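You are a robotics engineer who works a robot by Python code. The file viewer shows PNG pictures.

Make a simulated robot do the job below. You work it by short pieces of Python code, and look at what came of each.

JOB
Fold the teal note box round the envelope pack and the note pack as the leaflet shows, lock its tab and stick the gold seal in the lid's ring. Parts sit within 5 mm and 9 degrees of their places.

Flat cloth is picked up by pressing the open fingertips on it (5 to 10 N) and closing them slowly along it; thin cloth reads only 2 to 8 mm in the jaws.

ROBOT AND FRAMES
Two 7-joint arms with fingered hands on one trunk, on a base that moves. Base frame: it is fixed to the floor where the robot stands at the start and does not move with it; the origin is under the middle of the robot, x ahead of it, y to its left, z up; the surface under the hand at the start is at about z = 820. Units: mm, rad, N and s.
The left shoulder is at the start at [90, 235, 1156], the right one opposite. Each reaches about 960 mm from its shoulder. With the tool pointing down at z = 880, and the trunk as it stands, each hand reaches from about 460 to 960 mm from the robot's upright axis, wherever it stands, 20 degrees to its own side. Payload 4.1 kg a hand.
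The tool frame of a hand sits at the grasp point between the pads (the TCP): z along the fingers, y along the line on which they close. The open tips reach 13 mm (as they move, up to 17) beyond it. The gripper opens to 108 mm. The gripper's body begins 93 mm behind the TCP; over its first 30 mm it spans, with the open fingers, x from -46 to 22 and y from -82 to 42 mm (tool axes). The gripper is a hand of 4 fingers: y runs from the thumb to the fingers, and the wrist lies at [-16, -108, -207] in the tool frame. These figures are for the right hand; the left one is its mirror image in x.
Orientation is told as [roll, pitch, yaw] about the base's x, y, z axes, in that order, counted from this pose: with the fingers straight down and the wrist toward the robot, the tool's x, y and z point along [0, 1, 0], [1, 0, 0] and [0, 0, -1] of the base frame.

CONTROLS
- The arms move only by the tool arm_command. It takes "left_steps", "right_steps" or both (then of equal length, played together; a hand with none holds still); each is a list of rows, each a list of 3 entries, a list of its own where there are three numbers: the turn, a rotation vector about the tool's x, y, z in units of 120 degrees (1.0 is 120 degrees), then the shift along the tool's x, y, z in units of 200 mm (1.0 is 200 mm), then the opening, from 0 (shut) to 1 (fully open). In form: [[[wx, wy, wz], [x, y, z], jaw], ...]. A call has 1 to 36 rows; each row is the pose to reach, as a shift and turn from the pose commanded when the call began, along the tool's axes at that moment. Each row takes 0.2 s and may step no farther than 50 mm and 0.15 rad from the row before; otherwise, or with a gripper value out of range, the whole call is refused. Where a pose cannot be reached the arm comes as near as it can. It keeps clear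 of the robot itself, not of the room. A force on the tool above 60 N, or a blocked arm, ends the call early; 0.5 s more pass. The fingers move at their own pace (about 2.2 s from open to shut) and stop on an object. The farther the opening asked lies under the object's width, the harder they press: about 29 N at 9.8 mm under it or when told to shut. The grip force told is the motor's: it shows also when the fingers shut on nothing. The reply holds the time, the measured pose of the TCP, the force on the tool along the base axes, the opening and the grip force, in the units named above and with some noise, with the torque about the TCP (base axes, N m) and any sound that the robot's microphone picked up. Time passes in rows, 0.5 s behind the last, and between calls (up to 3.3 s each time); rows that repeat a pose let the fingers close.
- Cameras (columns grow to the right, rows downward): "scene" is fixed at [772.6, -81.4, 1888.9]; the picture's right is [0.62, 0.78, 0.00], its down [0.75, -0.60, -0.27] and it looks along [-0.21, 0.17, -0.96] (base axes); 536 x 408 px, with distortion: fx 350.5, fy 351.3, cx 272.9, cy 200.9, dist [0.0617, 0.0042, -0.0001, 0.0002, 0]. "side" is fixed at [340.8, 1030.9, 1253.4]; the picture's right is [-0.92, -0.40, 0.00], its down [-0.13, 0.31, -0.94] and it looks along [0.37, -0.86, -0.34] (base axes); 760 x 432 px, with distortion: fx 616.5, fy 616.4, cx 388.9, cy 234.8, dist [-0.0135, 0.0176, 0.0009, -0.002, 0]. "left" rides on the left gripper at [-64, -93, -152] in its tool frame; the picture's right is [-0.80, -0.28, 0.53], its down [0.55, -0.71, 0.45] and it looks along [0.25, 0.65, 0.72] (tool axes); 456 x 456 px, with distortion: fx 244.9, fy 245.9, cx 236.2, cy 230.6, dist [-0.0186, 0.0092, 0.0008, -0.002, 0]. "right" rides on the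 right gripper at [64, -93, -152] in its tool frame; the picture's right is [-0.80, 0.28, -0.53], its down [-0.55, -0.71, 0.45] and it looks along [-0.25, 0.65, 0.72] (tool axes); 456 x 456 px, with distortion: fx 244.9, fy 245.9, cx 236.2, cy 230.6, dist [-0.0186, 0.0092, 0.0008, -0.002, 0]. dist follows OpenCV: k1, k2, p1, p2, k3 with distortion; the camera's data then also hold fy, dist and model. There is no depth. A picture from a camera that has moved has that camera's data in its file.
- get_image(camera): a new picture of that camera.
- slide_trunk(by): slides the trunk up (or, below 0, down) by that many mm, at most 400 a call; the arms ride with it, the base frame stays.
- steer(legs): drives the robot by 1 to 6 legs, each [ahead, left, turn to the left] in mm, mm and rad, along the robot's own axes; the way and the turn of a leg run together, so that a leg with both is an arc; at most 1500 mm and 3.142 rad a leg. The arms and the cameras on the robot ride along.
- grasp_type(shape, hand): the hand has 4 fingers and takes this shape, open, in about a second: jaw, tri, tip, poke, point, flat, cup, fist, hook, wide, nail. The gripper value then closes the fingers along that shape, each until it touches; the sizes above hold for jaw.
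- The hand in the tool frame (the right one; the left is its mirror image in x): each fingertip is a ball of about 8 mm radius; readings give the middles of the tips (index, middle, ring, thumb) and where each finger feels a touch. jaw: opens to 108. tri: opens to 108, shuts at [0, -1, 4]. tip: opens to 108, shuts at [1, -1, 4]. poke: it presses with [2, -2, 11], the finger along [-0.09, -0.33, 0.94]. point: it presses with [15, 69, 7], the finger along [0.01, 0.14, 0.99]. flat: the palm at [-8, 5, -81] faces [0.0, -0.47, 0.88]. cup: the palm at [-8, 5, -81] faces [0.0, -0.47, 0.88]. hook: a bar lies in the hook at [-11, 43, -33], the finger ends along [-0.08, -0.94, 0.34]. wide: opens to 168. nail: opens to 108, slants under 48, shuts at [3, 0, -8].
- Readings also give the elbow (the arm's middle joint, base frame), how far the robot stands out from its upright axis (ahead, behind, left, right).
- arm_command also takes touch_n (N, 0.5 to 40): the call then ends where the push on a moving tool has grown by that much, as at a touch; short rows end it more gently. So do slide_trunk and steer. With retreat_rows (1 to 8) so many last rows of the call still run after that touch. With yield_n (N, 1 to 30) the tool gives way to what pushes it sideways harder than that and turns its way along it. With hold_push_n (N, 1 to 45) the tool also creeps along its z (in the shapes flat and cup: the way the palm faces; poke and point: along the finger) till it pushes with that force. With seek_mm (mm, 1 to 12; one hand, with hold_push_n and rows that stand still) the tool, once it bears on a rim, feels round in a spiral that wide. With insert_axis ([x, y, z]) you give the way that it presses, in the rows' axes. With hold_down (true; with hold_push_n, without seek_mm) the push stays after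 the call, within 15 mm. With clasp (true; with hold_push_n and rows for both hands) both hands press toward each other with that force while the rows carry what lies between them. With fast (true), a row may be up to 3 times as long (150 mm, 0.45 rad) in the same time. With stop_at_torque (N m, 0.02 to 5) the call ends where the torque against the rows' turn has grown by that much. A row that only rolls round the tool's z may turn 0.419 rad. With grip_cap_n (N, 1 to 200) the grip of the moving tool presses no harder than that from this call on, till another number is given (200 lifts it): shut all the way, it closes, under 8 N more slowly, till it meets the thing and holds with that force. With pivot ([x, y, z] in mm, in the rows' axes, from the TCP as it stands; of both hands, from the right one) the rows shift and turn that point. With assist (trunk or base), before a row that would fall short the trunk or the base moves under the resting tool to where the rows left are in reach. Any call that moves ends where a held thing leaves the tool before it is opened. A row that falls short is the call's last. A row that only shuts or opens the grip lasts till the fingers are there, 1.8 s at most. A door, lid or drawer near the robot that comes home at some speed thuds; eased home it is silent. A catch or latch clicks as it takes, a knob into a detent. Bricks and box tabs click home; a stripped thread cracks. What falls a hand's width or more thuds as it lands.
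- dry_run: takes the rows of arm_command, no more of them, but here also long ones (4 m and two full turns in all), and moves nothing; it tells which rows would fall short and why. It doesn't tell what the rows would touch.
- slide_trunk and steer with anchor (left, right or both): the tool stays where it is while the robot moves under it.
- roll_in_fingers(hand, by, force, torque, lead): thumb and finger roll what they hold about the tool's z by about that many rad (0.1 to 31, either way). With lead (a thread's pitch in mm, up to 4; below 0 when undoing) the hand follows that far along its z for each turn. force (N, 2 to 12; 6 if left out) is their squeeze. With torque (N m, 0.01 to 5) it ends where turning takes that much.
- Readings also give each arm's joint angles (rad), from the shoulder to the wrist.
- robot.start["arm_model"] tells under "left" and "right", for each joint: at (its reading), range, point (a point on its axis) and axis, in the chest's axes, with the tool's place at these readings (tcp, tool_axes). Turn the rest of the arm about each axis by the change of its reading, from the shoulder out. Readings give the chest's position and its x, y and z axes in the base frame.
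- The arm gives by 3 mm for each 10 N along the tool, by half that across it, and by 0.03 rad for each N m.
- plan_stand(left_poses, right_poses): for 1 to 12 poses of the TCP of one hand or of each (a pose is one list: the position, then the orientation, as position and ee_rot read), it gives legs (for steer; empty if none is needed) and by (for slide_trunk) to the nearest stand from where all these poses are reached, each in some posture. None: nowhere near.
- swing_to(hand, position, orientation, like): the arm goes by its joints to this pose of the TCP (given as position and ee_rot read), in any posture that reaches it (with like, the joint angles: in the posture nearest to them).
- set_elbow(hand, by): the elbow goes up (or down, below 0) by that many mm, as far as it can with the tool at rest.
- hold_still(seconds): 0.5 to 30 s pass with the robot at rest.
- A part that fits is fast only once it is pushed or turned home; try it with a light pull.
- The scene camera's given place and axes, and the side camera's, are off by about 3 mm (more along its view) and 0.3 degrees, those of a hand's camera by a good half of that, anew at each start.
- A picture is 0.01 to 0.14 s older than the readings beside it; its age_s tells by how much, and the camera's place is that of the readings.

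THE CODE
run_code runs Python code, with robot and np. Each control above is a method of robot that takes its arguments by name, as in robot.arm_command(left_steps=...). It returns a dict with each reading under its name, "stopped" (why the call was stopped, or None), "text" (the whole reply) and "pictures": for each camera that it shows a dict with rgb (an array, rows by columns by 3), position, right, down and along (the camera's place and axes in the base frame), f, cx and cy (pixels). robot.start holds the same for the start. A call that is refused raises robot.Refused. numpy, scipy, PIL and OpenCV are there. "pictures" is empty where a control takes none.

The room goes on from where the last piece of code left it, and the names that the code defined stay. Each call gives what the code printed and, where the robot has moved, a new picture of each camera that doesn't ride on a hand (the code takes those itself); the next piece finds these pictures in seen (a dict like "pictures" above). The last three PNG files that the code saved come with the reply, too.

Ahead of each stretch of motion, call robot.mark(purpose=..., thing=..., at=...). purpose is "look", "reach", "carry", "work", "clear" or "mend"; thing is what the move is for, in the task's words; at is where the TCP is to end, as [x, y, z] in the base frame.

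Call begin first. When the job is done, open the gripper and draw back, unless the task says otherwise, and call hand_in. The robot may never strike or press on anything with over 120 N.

Request:
begin()

```text
The code runs in /workdir/runs/start0.
time_s: 0.0
left_position: [595.3, 114.1, 1034.3]
left_ee_rot: [0.0, 0.002, -0.002]
left_ft_force: [0.7, -0.4, -0.4]
left_torque: [-0.01, 0.0, -0.01]
left_opening: 107.7
left_grip_force: 0.2
left_shape: jaw
left_fingertips: [[-9.1, 61.1, 3.8], [9.5, 62.1, 4.1], [27.4, 62.1, -0.2], [7.2, -61.2, 2.5]]
left_joint angles: [1.192, 0.853, -0.855, 2.271, 0.951, -1.827, 1.426]
left_elbow: [410.7, 439.4, 1110.6]
right_position: [625.0, -307.7, 1095.9]
right_ee_rot: [0.0, 0.0, 0.001]
right_ft_force: [0.4, -0.5, 0.8]
right_torque: [-0.02, -0.02, 0.02]
right_opening: 107.7
right_grip_force: 0.1
right_shape: jaw
right_fingertips: [[9.3, 60.6, 3.7], [-10.2, 61.3, 4.3], [-28.6, 61.8, -0.6], [-7.6, -60.6, 2.3]]
right_joint angles: [1.124, 1.272, -0.553, 1.759, -1.883, 1.541, -2.489]
right_elbow: [308.1, -550.6, 1172.5]
trunk travel left (down, up): [-650.0, 290.0]
robot x, y, heading: [1.0, -0.1, -0.001]
stands out: [706.0, 289.0, 514.0, 632.0]
chest position: [5.4, -1.1, 1143.0]
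chest axes: [[1.0, 0.0, -0.0042], [0.0, 1.0, 0.0008], [0.0042, -0.0008, 1.0]]
at 0 s; pictures: scene, side
```

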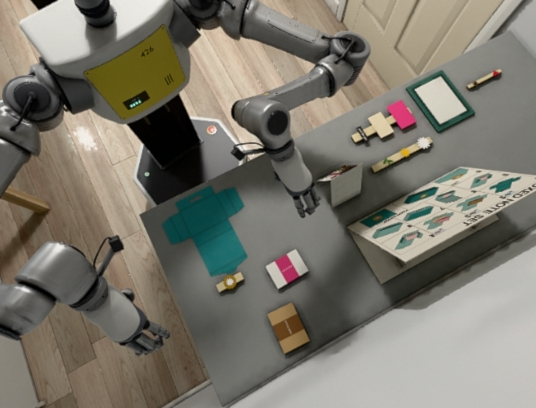

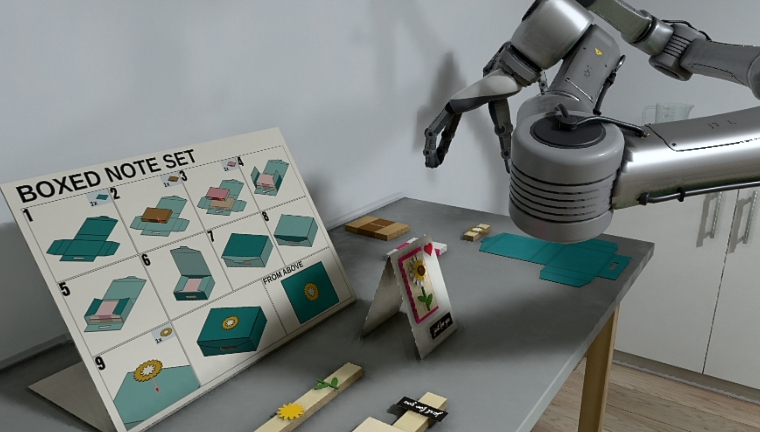

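```python
from PIL import Image
import cv2, os
print(robot.start.keys())
print(robot.start['arm_model'])
P={}
for c in ['scene','side','left','right']:
    r=robot.get_image(camera=c)
    P[c]=r['pictures'][c]
    print(c,{k:v for k,v in P[c].items() if k!='rgb'})
def save(a,name,s=1,box=None):
    if isinstance(a,dict): a=a['rgb']
    a=np.asarray(a)
    if box: a=a[box[1]:box[3],box[0]:box[2]]
    a=cv2.resize(a,None,fx=s,fy=s,interpolation=cv2.INTER_CUBIC)
    Image.fromarray(a).save(name)
save(P['side'],'leaf.png',3.5,(0,120,370,432))
save(P['left'],'l.png',2)
save(P['right'],'r.png',2)
```

```text
dict_keys(['stopped', 'text', 'time_s', 'left_position', 'left_ee_rot', 'left_ft_force', 'left_torque', 'left_opening', 'left_grip_force', 'left_shape', 'left_fingertips', 'left_joint angles', 'left_elbow', 'right_position', 'right_ee_rot', 'right_ft_force', 'right_torque', 'right_opening', 'right_grip_force', 'right_shape', 'right_fingertips', 'right_joint angles', 'right_elbow', 'trunk travel left (down, up)', 'robot x, y, heading', 'stands out', 'chest position', 'chest axes', 'pictures', 'arm_model'])
{'left': {'at': [1.19293, 0.85259, -0.85591, 2.2698, 0.95033, -1.82719, 1.42593], 'range': [[-1.15192, 2.96706], [-0.40143, 2.56563], [-2.56563, 2.56563], [0.03491, 2.51327], [-2.86234, 2.86234], [-2.00713, 2.00713], [-3.00197, 3.00197]], 'point': [[65.2, 166.6, 0.4], [85.3, 236.1, 13.6], [176.3, 304.4, -2.7], [407.7, 439.9, -32.7], [434.6, 338.0, -0.7], [476.1, 132.6, 103.0], [509.6, 132.6, 59.3]], 'axis': [[0.0012, -0.9556, -0.2948], [0.3652, -0.274, 0.8897], [-0.7917, -0.5942, 0.142], [0.0452, -0.2888, -0.9563], [0.0431, 0.957, -0.287], [-0.7858, -0.1449, -0.6013], [-0.6078, 0.0005, 0.7941]], 'slides': [False, False, False, False, False, False, False], 'tcp': [585.9,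 116.2, -103.2], 'tool_axes': [[-0.0002, 1.0, -0.0008], [1.0, 0.0002, 0.0075], [0.0075, -0.0008, -1.0]]}, 'right': {'at': [1.12486, 1.27322, -0.55292, 1.75929, -1.88321, 1.54165, -2.48901], 'range': [[-1.15192, 2.96706], [-0.40143, 2.56563], [-2.56563, 2.56563], [0.03491, 2.51327], [-2.86234, 2.86234], [-2.00713, 2.00713], [-3.00197, 3.00197]], 'point': [[65.2, -164.8, 0.7], [84.7, -234.7, 12.7], [143.0, -333.6, 14.4], [302.9, -550.2, 33.4], [391.6, -510.0, 85.1], [505.7, -321.8, 164.0], [539.1, -321.9, 120.3]], 'axis': [[-0.0013, -0.9551, 0.2963], [-0.4277, -0.2673, -0.8635], [0.5076, -0.8615, 0.0153], [-0.4119, -0.227, 0.8825], [0.6482, 0.6077, 0.4589], [-0.4828, 0.794, -0.3695], [0.6075, -0.0002, -0.7943]], 'slides': [False, False, False, False, False, False, False], 'tcp': [615.4, -305.7, -42.2], 'tool_axes': [[-0.0006, 1.0, -0.0007], [1.0, 0.0006, 0.0072], [0.0072, -0.0007, -1.0]]}}
scene {'position': array([ 772.6,  -81.4, 1888.9]), 'right': array([0.6213, 0.7836, 0.    ]), 'down': array([ 0.7536, -0.5975, -0.2741]), 'along': array([-0.2148,  0.1703, -0.9617]), 'f': 350.5, 'cx': 272.9, 'cy': 200.9, 'fy': 351.3, 'dist': array([ 0.0617,  0.0042, -0.0001,  0.0002,  0.    ]), 'model': 'radial', 'age_s': 0.081}
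side {'position': array([ 340.8, 1030.9, 1253.4]), 'right': array([-0.918 , -0.3966,  0.    ]), 'down': array([-0.1339,  0.31  , -0.9413]), 'along': array([ 0.3733, -0.8641, -0.3377]), 'f': 616.5, 'cx': 388.9, 'cy': 234.8, 'fy': 616.4, 'dist': array([-0.0135,  0.0176,  0.0009, -0.002 ,  0.    ]), 'model': 'radial', 'age_s': 0.097}
left {'position': array([ 501.5,   50.5, 1187.6]), 'right': array([-0.2837, -0.7983, -0.5312]), 'down': array([-0.7067,  0.5485, -0.4468]), 'along': array([ 0.6481,  0.2487, -0.7199]), 'f': 244.9, 'cx': 236.2, 'cy': 230.6, 'fy': 245.9, 'dist': array([-0.0186,  0.0092,  0.0008, -0.002 ,  0.    ]), 'model': 'radial', 'age_s': 0.051}
right {'position': array([ 533.1, -242.4, 1249.2]), 'right': array([ 0.2827, -0.7978,  0.5325]), 'down': array([-0.7073, -0.5483, -0.4461]), 'along': array([ 0.6479, -0.2505, -0.7193]), 'f': 244.9, 'cx': 236.2, 'cy': 230.6, 'fy': 245.9, 'dist': array([-0.0186,  0.0092,  0.0008, -0.002 ,  0.    ]), 'model': 'radial', 'age_s': 0.021}
at 0 s; pictures: leaf.png, l.png, r.png
```

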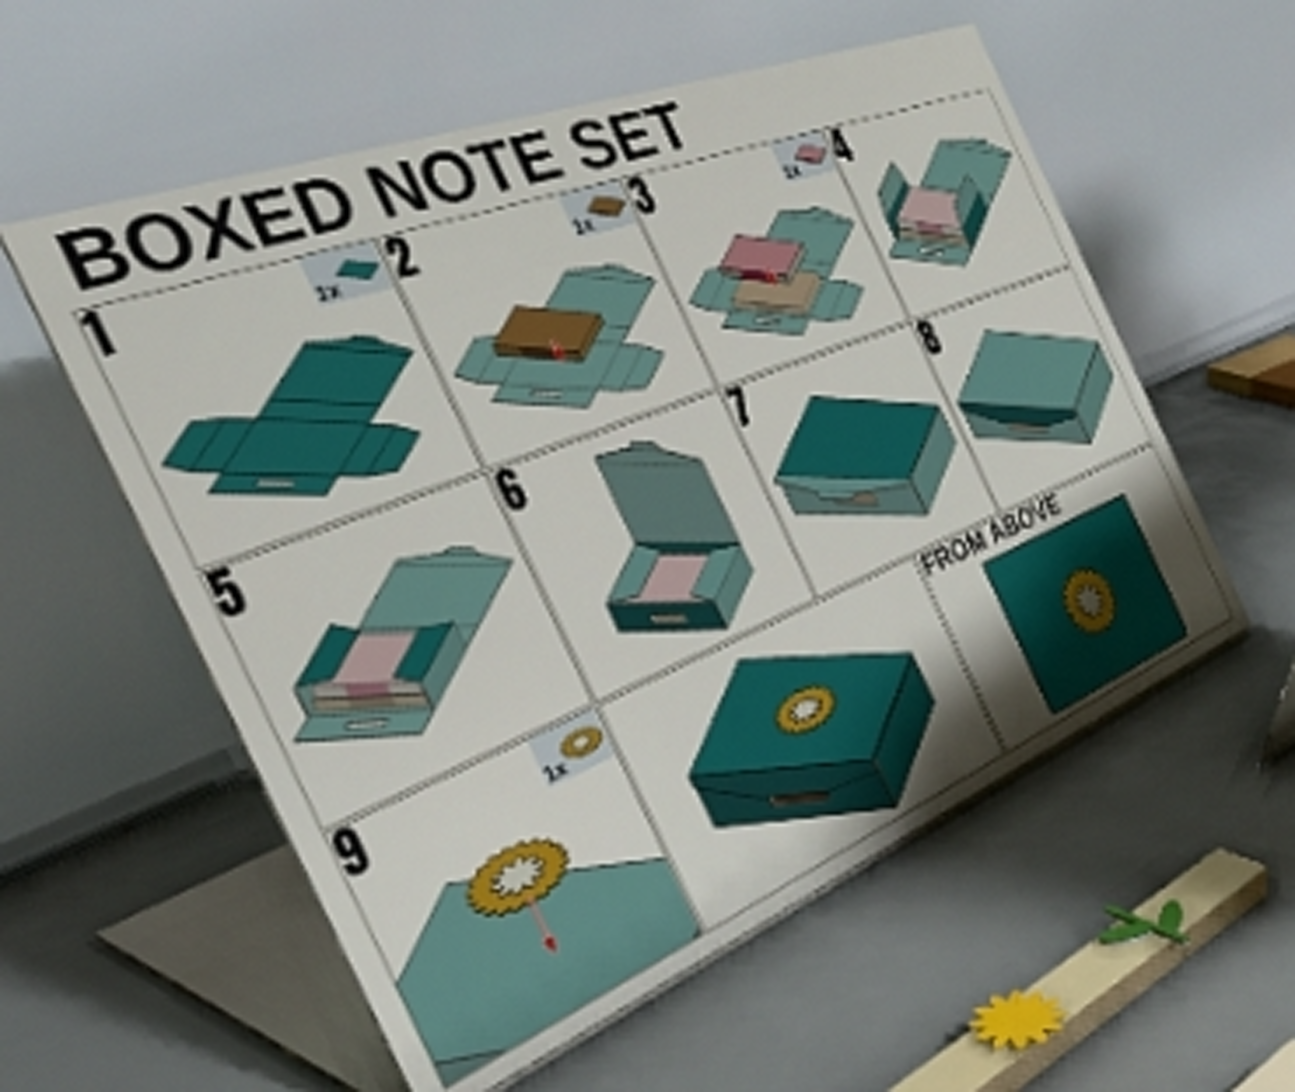

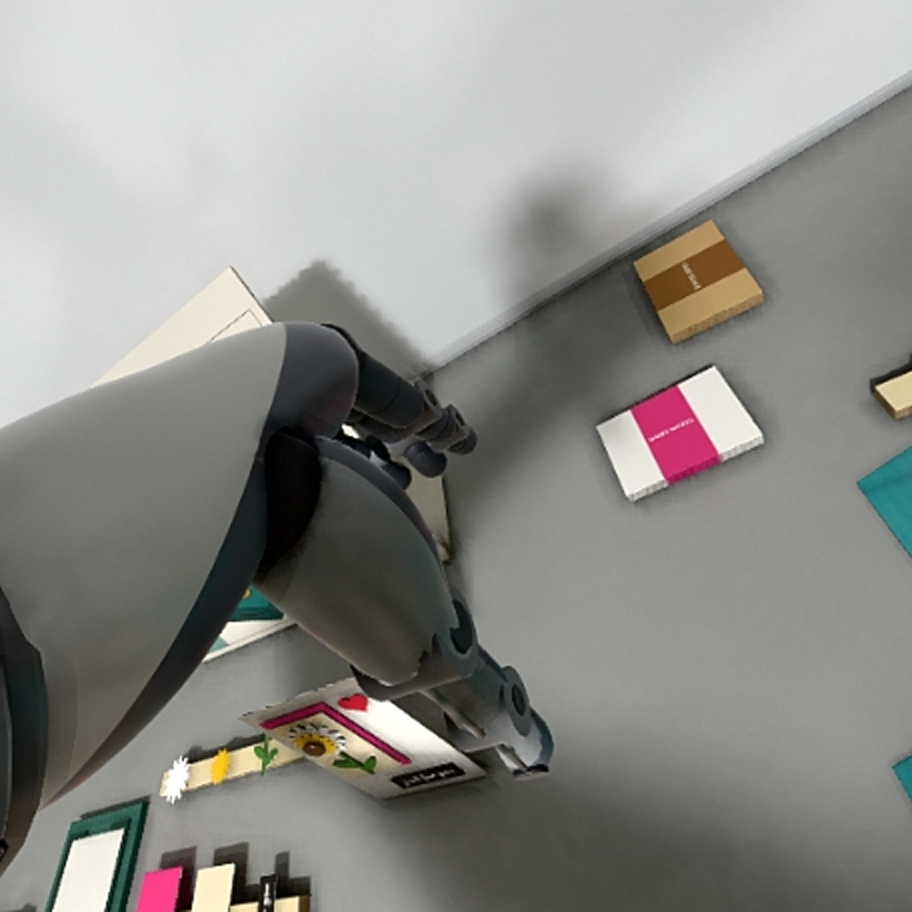

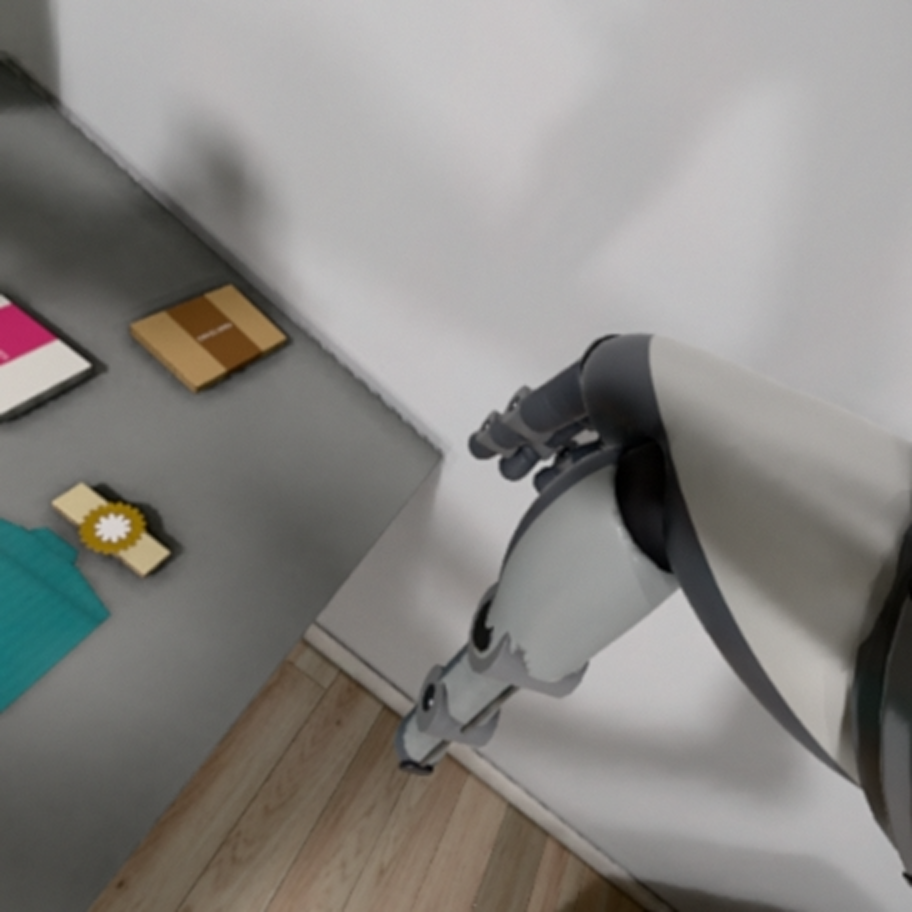

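```python
def avg(c,n=8):
    ims=[]
    for i in range(n):
        p=robot.get_image(camera=c)['pictures'][c]; ims.append(p['rgb'].astype(np.float32))
    p=dict(p); p['rgb']=np.clip(np.mean(ims,0),0,255).astype(np.uint8); return p
def camR(p):
    R=np.array([p['right'],p['down'],p['along']],float)
    u,s,vt=np.linalg.svd(R); return u@vt
def K(p): return np.array([[p['f'],0,p['cx']],[0,p.get('fy',p['f']),p['cy']],[0,0,1.]])
def proj(p,X):
    X=np.asarray(X,float); sh=X.shape[:-1]
    Xc=(X.reshape(-1,3)-p['position'])@camR(p).T
    x=Xc[:,0]/Xc[:,2]; y=Xc[:,1]/Xc[:,2]
    k1,k2,p1,p2,k3=p['dist']; r2=x*x+y*y
    f=1+k1*r2+k2*r2**2+k3*r2**3
    xd=x*f+2*p1*x*y+p2*(r2+2*x*x); yd=y*f+p1*(r2+2*y*y)+2*p2*x*y
    return np.stack([p['f']*xd+p['cx'],p['fy']*yd+p['cy']],-1).reshape(sh+(2,))
def ray(p,uv):
    n=cv2.undistortPoints(np.array([[uv]],float),K(p),np.array(p['dist'],float))[0,0]
    d=camR(p).T@np.array([n[0],n[1],1]); return d/np.linalg.norm(d)
def onz(p,uv,z):
    d=ray(p,uv); return p['position']+d*(z-p['position'][2])/d[2]
def tri(obs):
    A=np.zeros((3,3));b=np.zeros(3)
    for p,uv in obs:
        d=ray(p,uv); M=np.eye(3)-np.outer(d,d); A+=M; b+=M@p['position']
    X=np.linalg.solve(A,b)
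    return X,[np.round(proj(p,X)-uv,1) for p,uv in obs]
def ortho(p,x0,x1,y0,y1,z,s=3,grid=20,name=None,gain=1):
    # picture up = +x, left = +y
    xs=x1-np.arange(int((x1-x0)*s))/s; ys=y1-np.arange(int((y1-y0)*s))/s
    Y,X=np.meshgrid(ys,xs)
    uv=proj(p,np.stack([X,Y,np.full_like(X,z)],-1)).astype(np.float32)
    im=cv2.remap(p['rgb'],uv[...,0],uv[...,1],cv2.INTER_CUBIC)
    im=np.clip(im.astype(float)*gain,0,255).astype(np.uint8)
    if grid:
        for x in range(int(np.ceil(x0/grid))*grid,int(x1)+1,grid):
            r=int(round((x1-x)*s)); cv2.putText(im,str(x),(0,r),0,0.4,(255,255,0),1)
            for y in range(int(np.ceil(y0/grid))*grid,int(y1)+1,grid):
                c=int(round((y1-y)*s)); cv2.circle(im,(c,r),1,(255,0,0),-1)
        for y in range(int(np.ceil(y0/grid))*grid,int(y1)+1,grid):
            c=int(round((y1-y)*s)); cv2.putText(im,str(y),(c-12,10),0,0.4,(255,255,0),1)
    if name: Image.fromarray(im).save(name)
    return im
P={c:avg(c) for c in ['scene','side','left','right']}
P0=P
ortho(P['scene'],300,900,-260,240,820,2,20,'o.png',1.3)
save(P['side'],'s.png',4,(330,180,680,330))
src=np.float32([[22,208],[283,146],[352,296],[127,430]])
H=cv2.getPerspectiveTransform(src,np.float32([[20,20],[1420,20],[1420,1020],[20,1020]]))
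Image.fromarray(cv2.warpPerspective(P['side']['rgb'],H,(1440,1040),flags=cv2.INTER_LANCZOS4)).save('leaf.png')
print(robot.hold_still.__doc__)
```

```text
None
at 0 s; pictures: o.png, s.png, leaf.png
```

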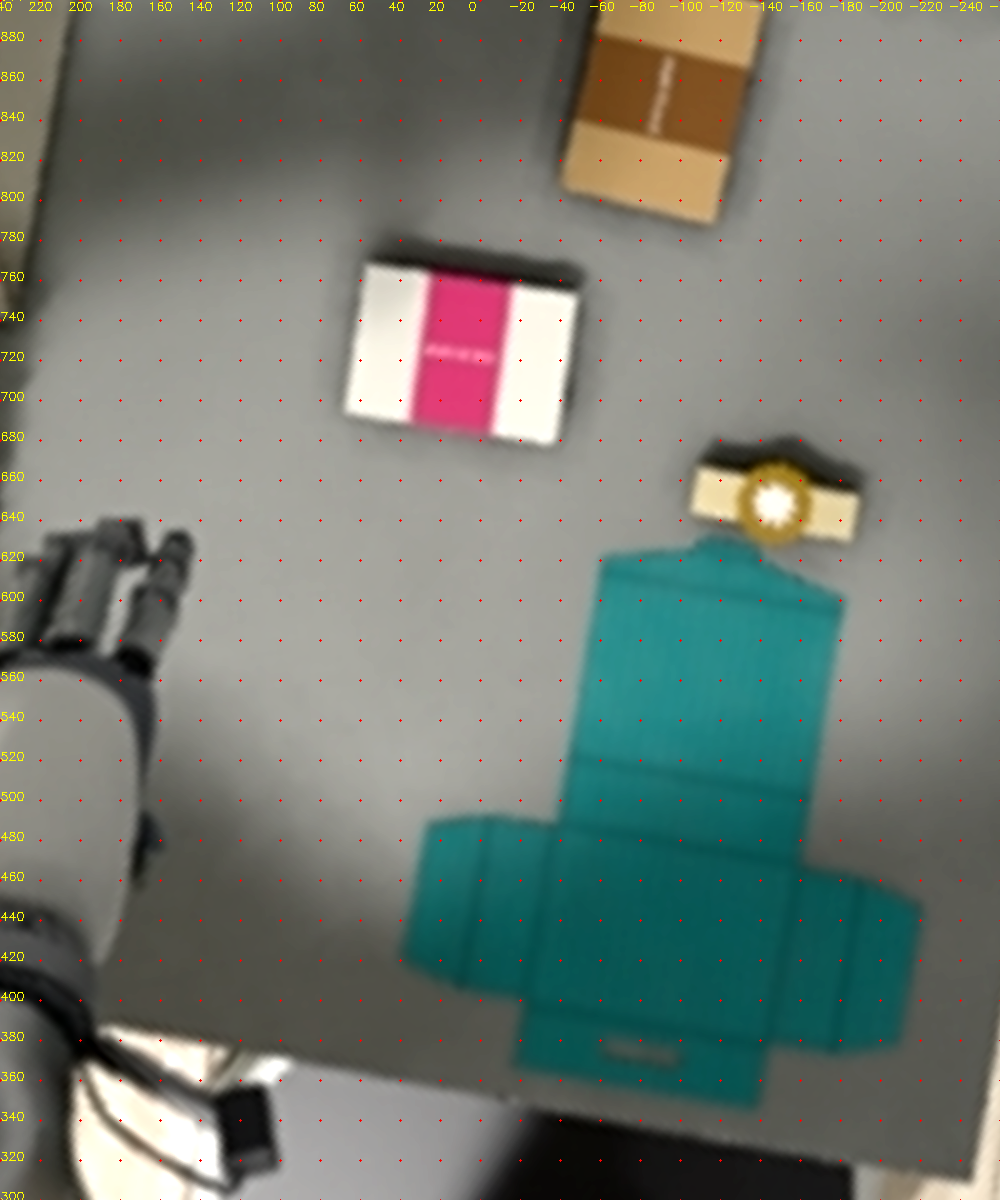

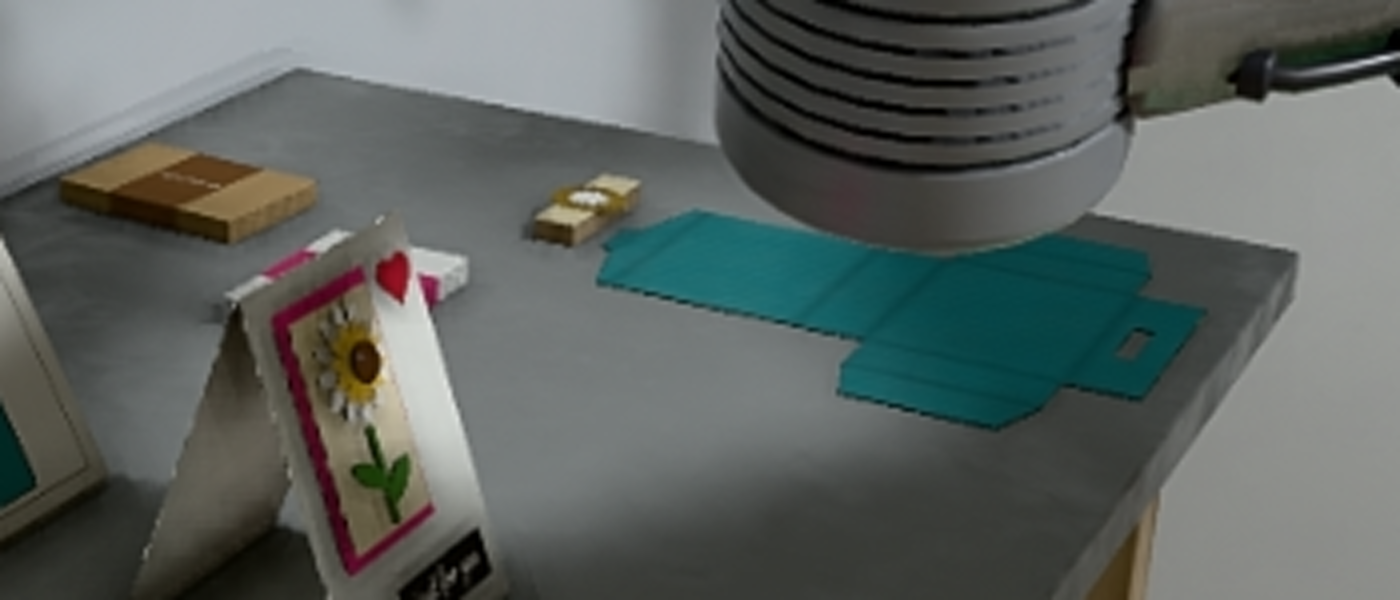

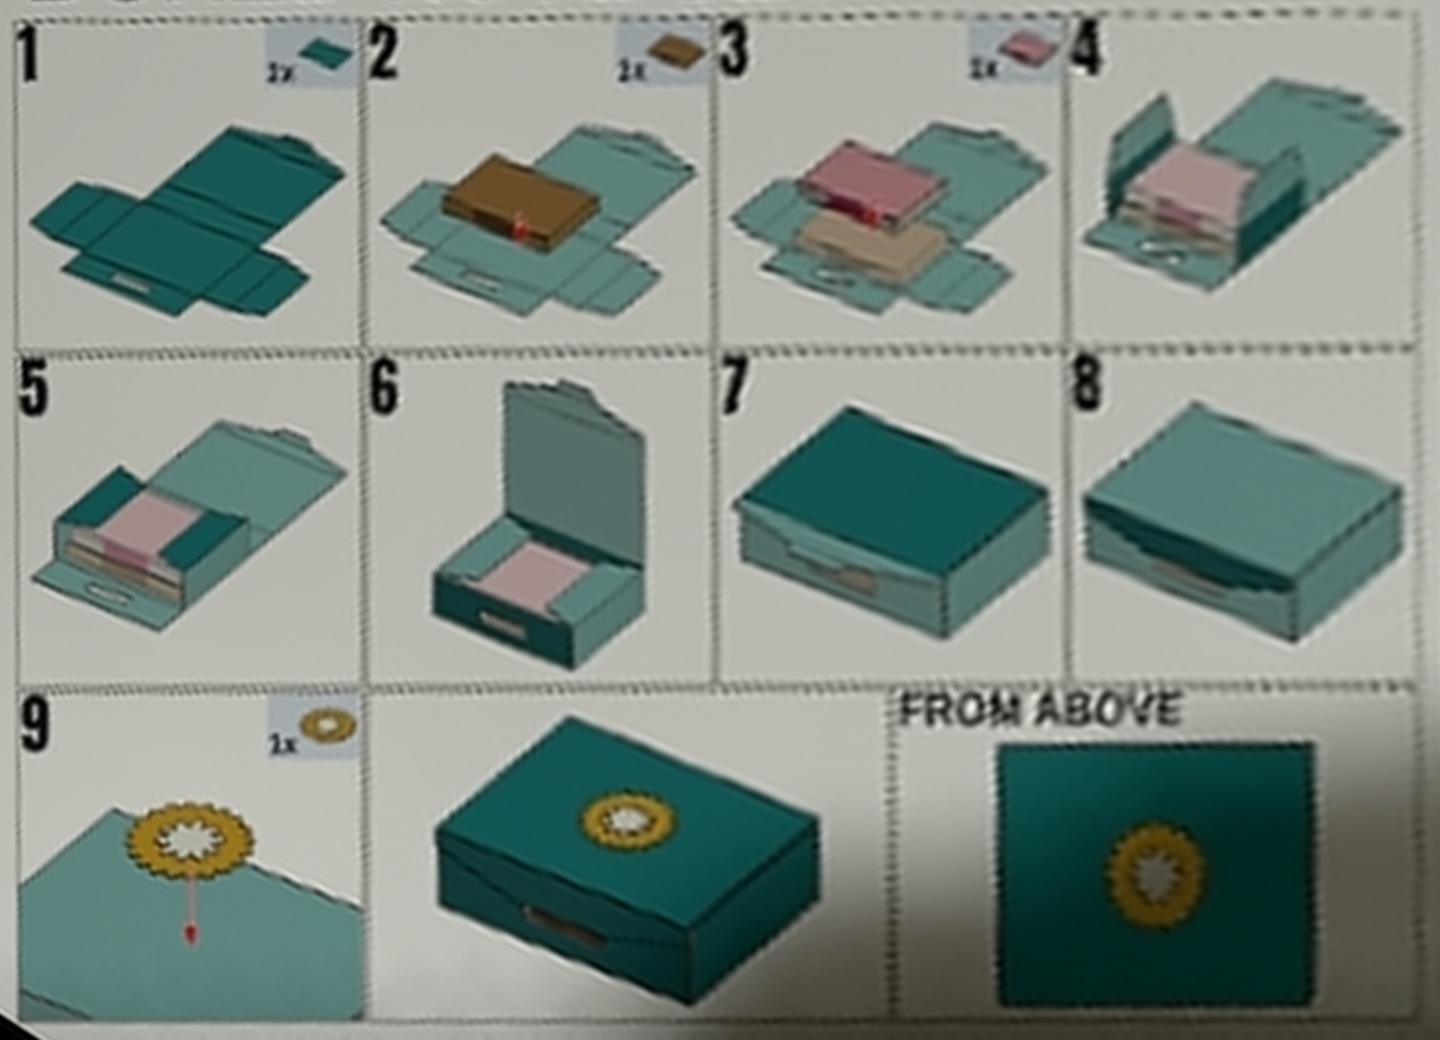

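```python
def crop(p,box,s,name=None,gain=1,step=10,pts=None,gamma=1):
    a=p['rgb'][box[1]:box[3],box[0]:box[2]]
    a=cv2.resize(a,None,fx=s,fy=s,interpolation=cv2.INTER_LANCZOS4)
    a=np.clip(255*(a/255.*gain)**gamma,0,255).astype(np.uint8).copy()
    if step:
        for u in range(-(-box[0]//step)*step,box[2],step):
            c=int((u-box[0]+.5)*s); cv2.line(a,(c,0),(c,8),(255,255,0),1); cv2.putText(a,str(u),(c-12,20),0,0.4,(255,255,0),1)
        for v in range(-(-box[1]//step)*step,box[3],step):
            r=int((v-box[1]+.5)*s); cv2.line(a,(0,r),(8,r),(255,255,0),1); cv2.putText(a,str(v),(10,r+4),0,0.4,(255,255,0),1)
    if pts is not None:
        for q in np.atleast_2d(pts):
            u,v=proj(p,q); cv2.circle(a,(int((u-box[0]+.5)*s),int((v-box[1]+.5)*s)),2,(255,0,0),-1)
    if name: Image.fromarray(a).save(name)
    return a
crop(P['side'],(455,215,645,300),8,'a.png',1.6)
crop(P['scene'],(150,170,270,305),9,'b.png',1.5)
ortho(P['side'],300,700,-260,100,820,3,20,'o.png',1.6)
```

```text
at 0 s; pictures: a.png, b.png, o.png
```

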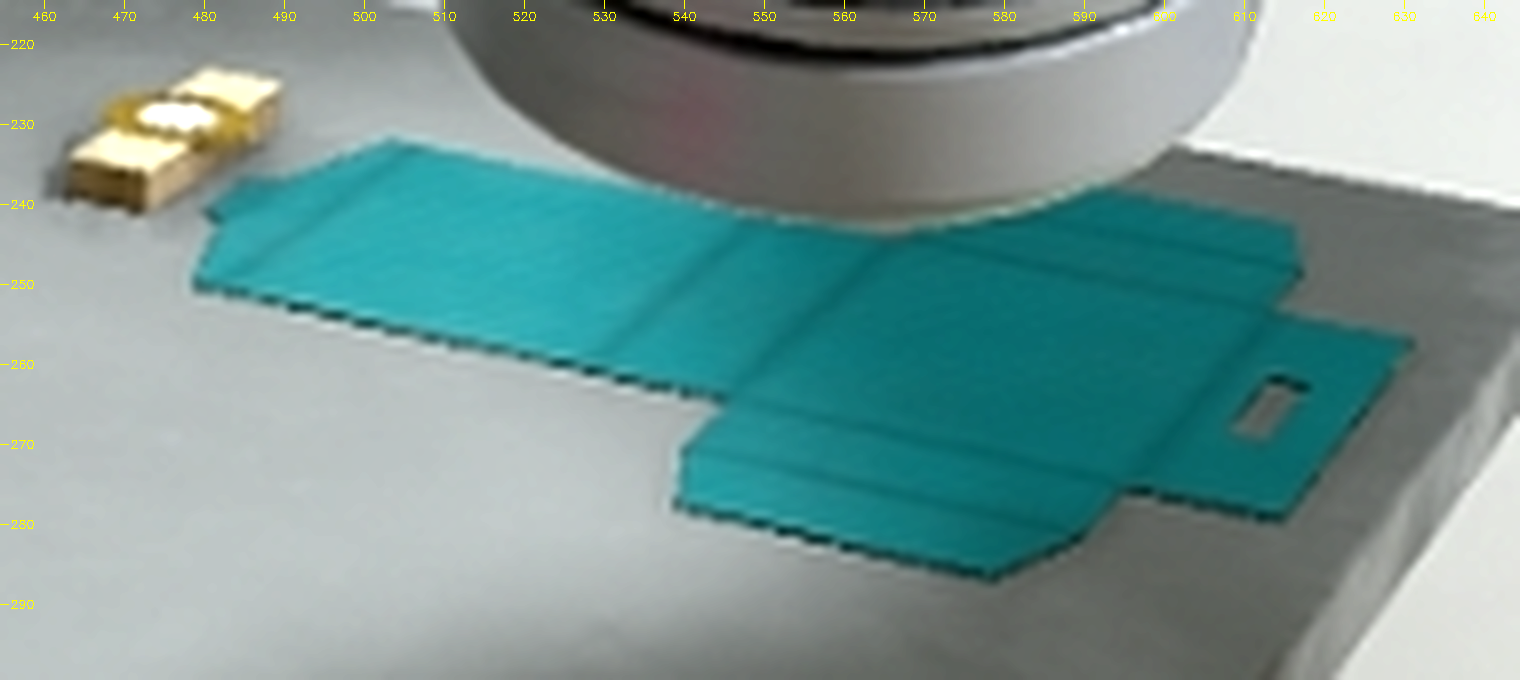

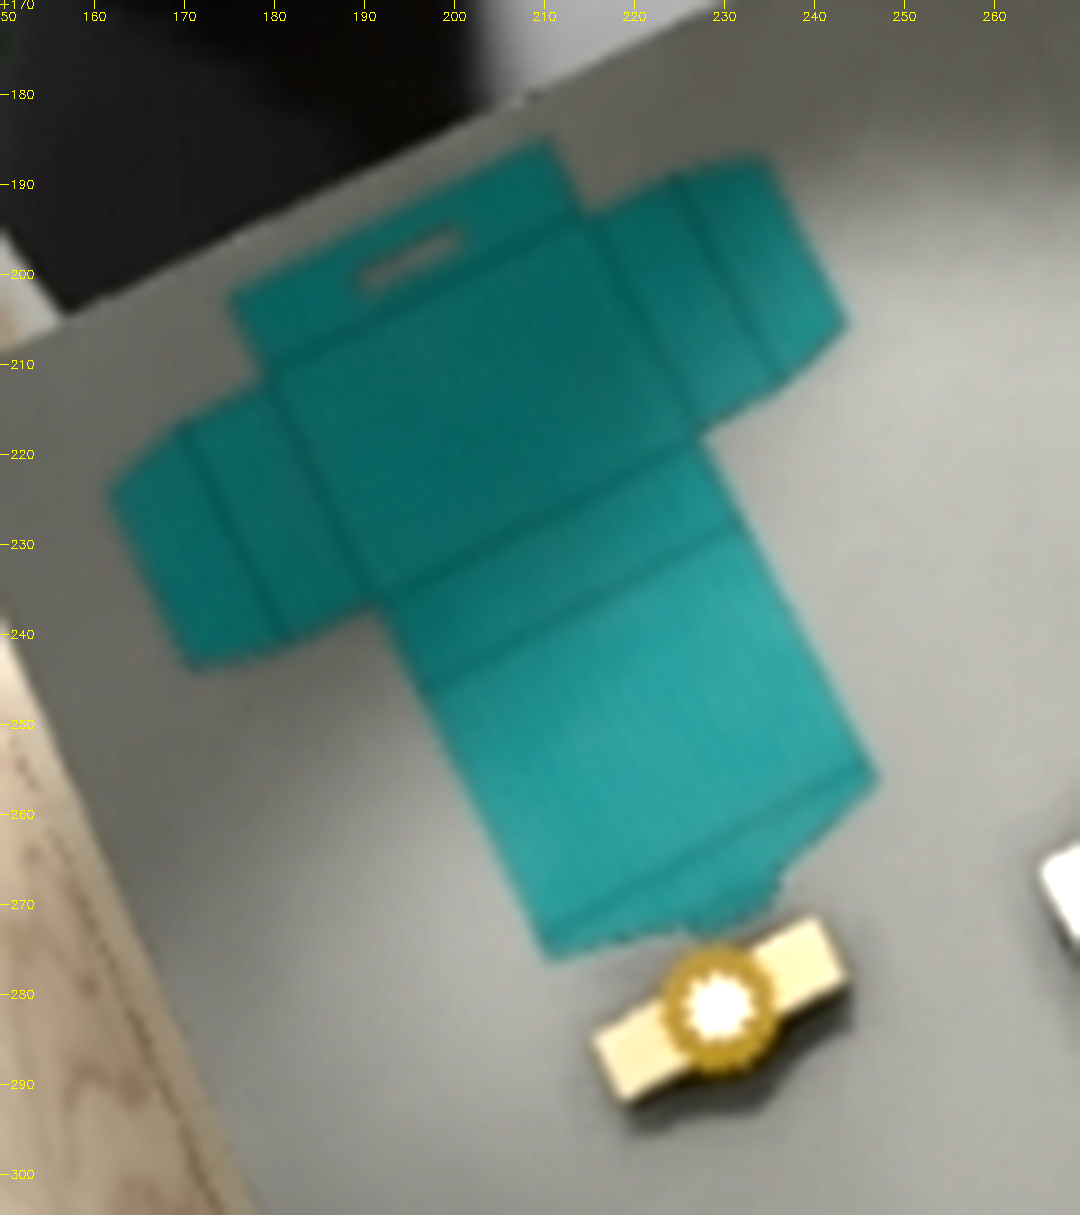

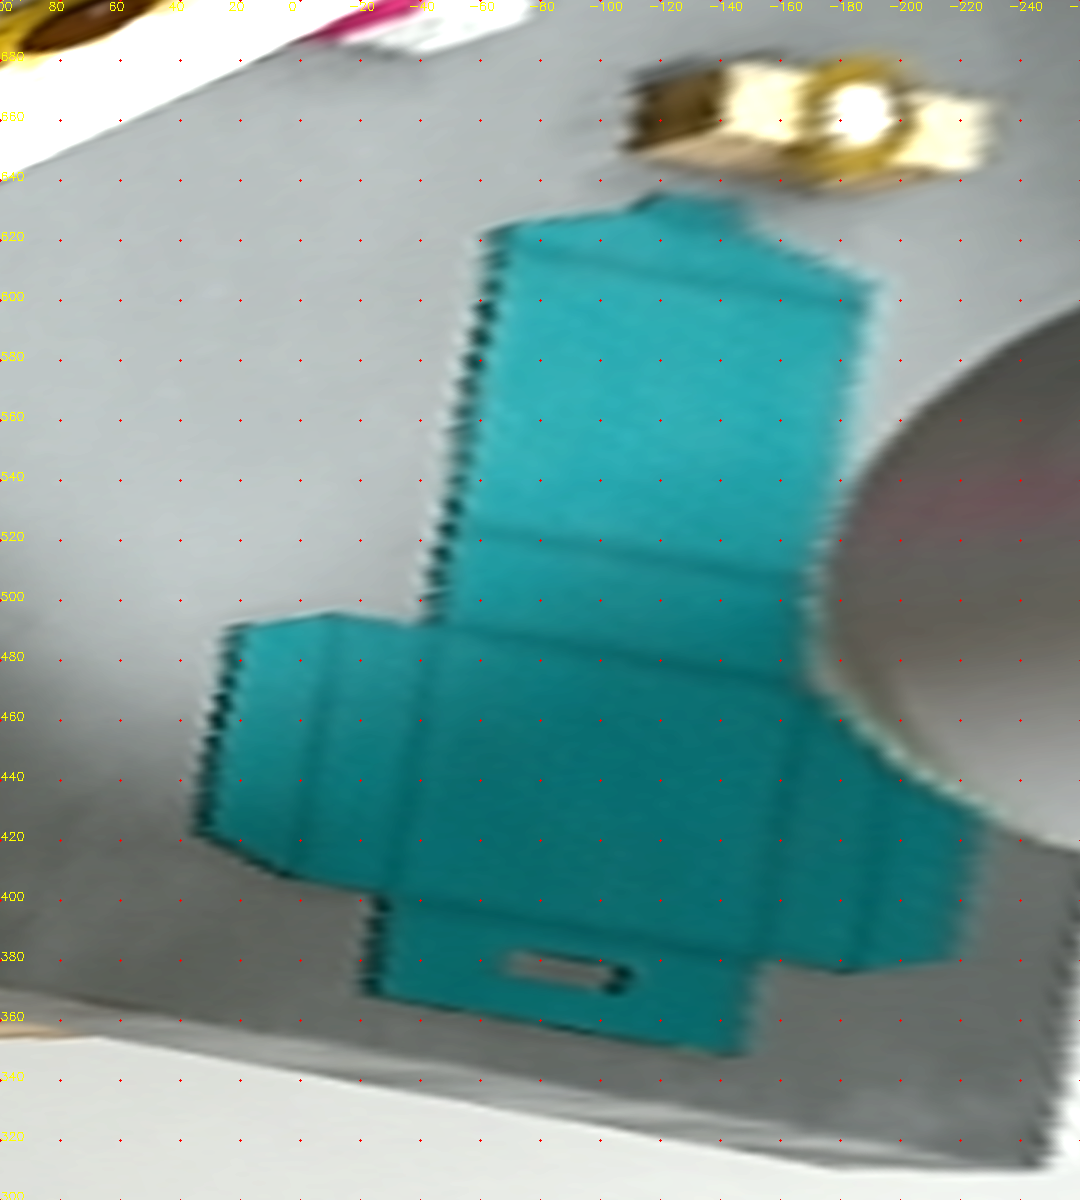

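```python
P['side']=avg('side',24)
a=crop(P['side'],(160,205,330,365),8,'a.png',1.4,step=0)
l=crop(P['left'],(290,100,390,260),7,None,1.0,step=10)
r=crop(P['right'],(0,130,160,300),7,None,1.2,step=10)
Image.fromarray(l).save('l.png');Image.fromarray(r).save('r.png')
```

```text
at 0 s; pictures: a.png, l.png, r.png
```

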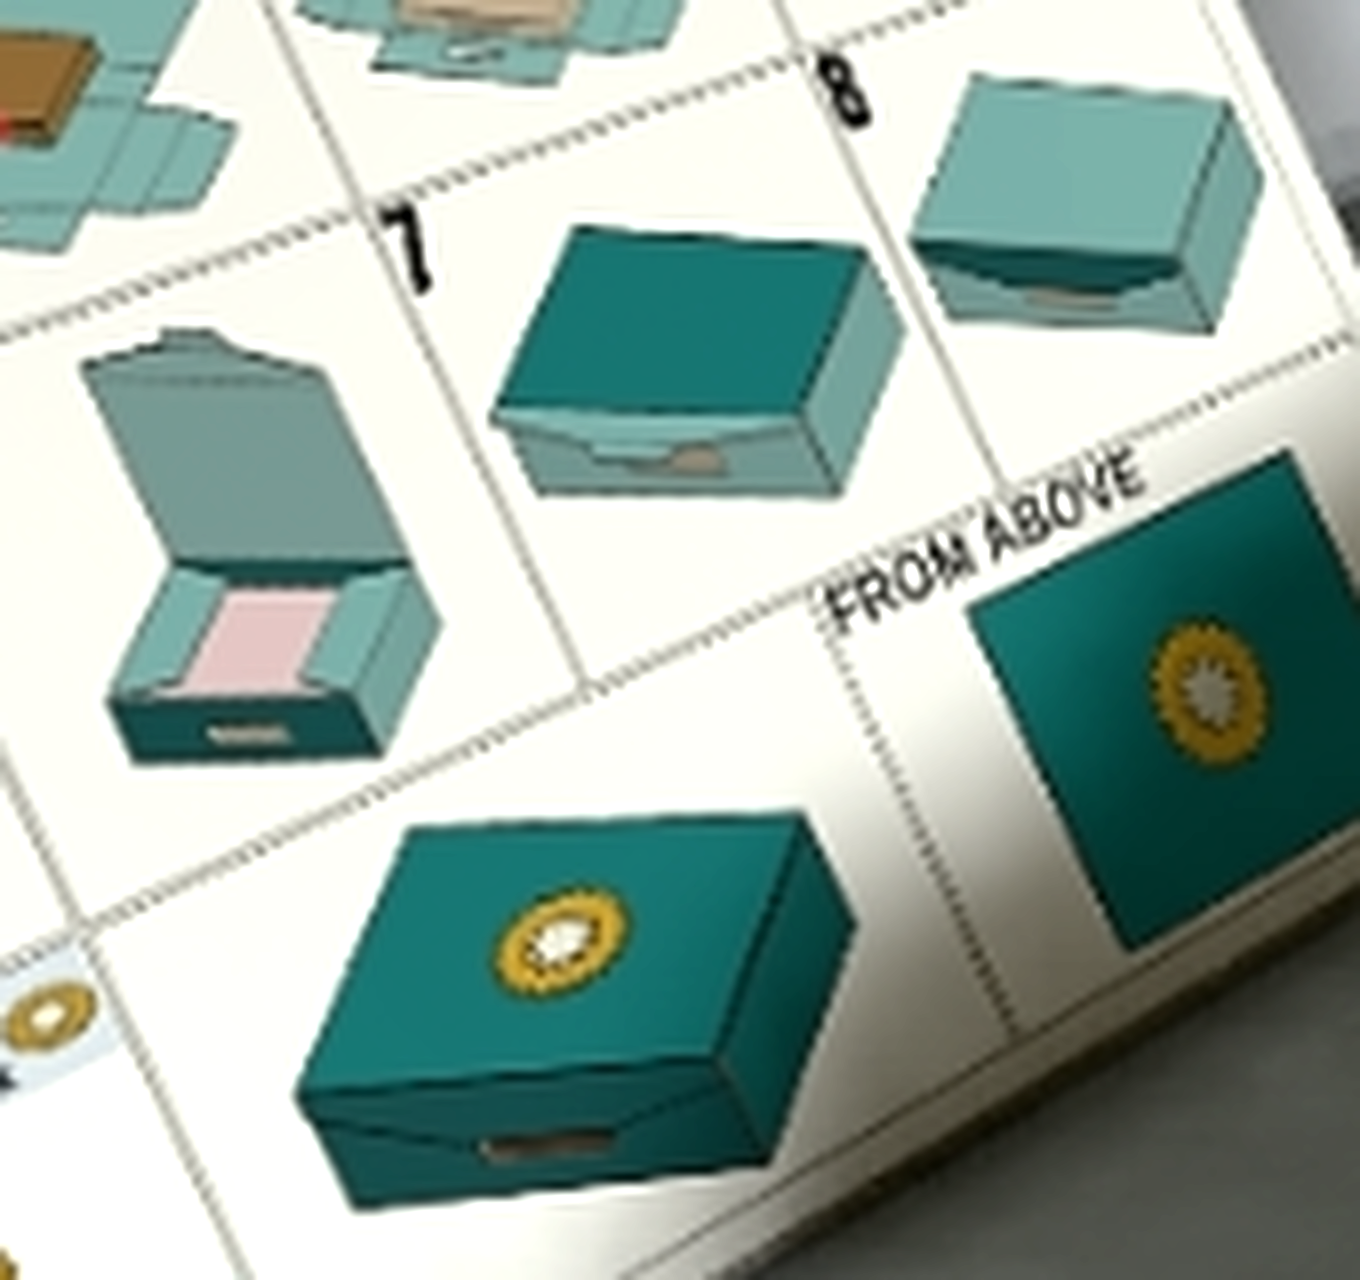

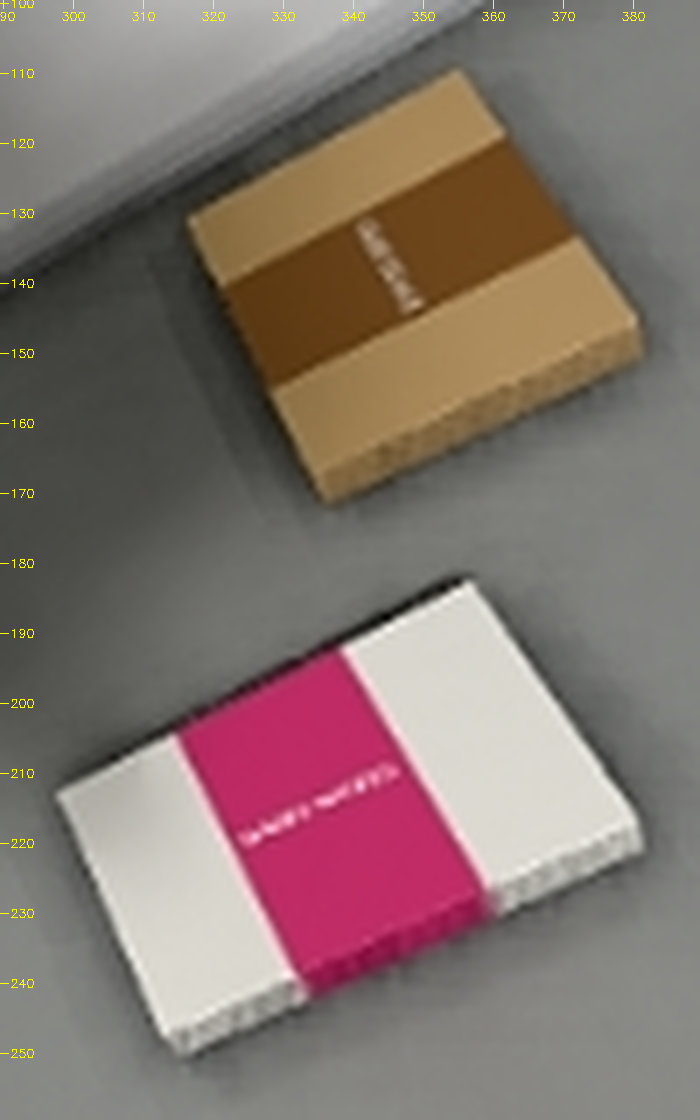

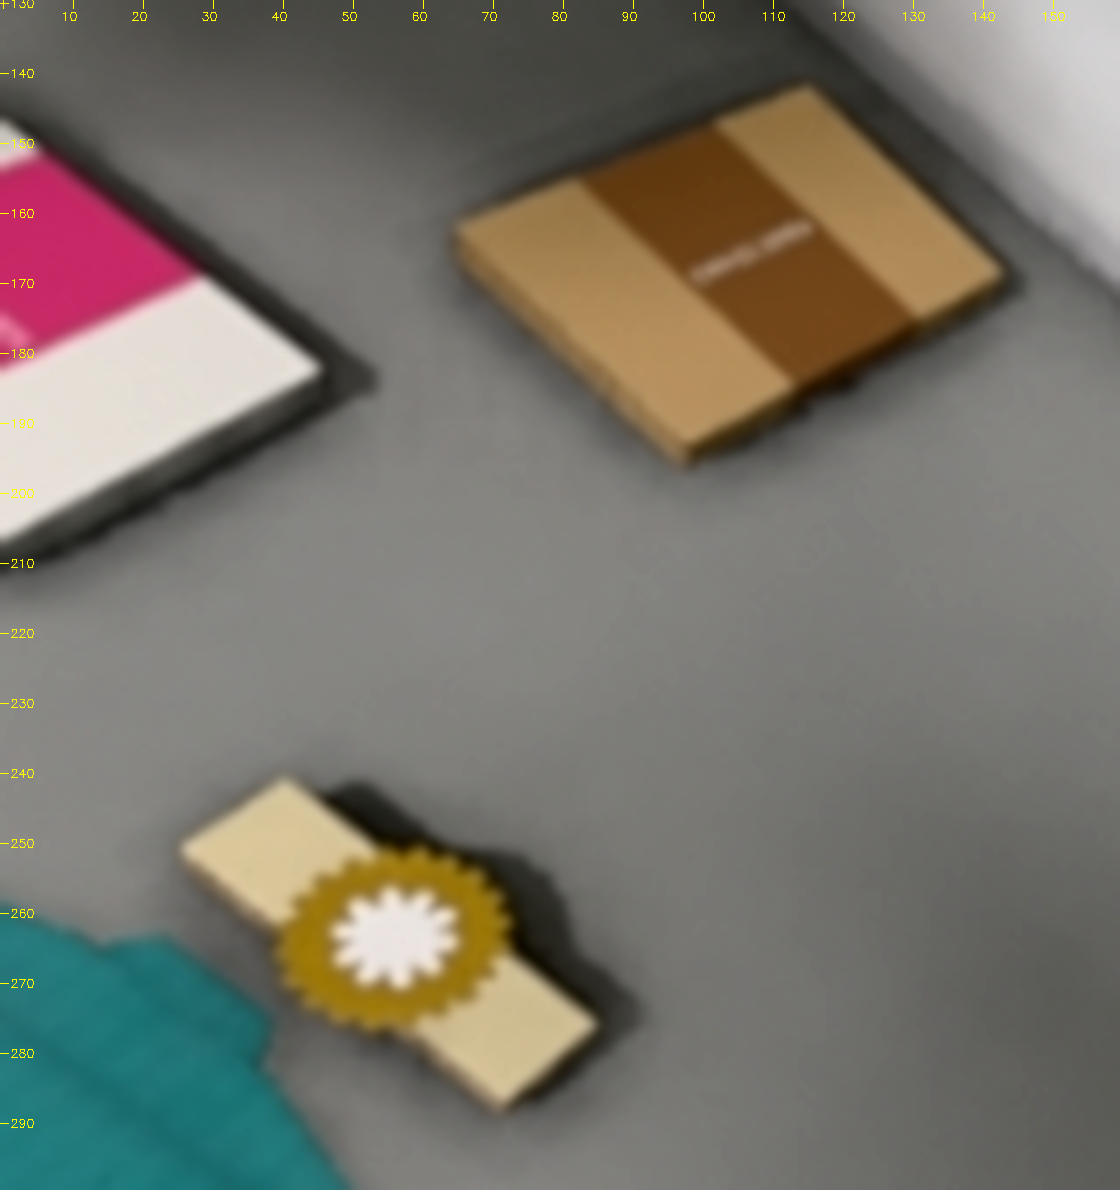

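```python
crop(P['scene'],(255,240,325,362),9,'b.png',1.0)
crop(P['side'],(335,205,495,270),9,'a.png',1.4)
crop(P['left'],(400,170,456,420),4,'l.png',1.0)
```

```text
at 0 s; pictures: b.png, a.png, l.png
```

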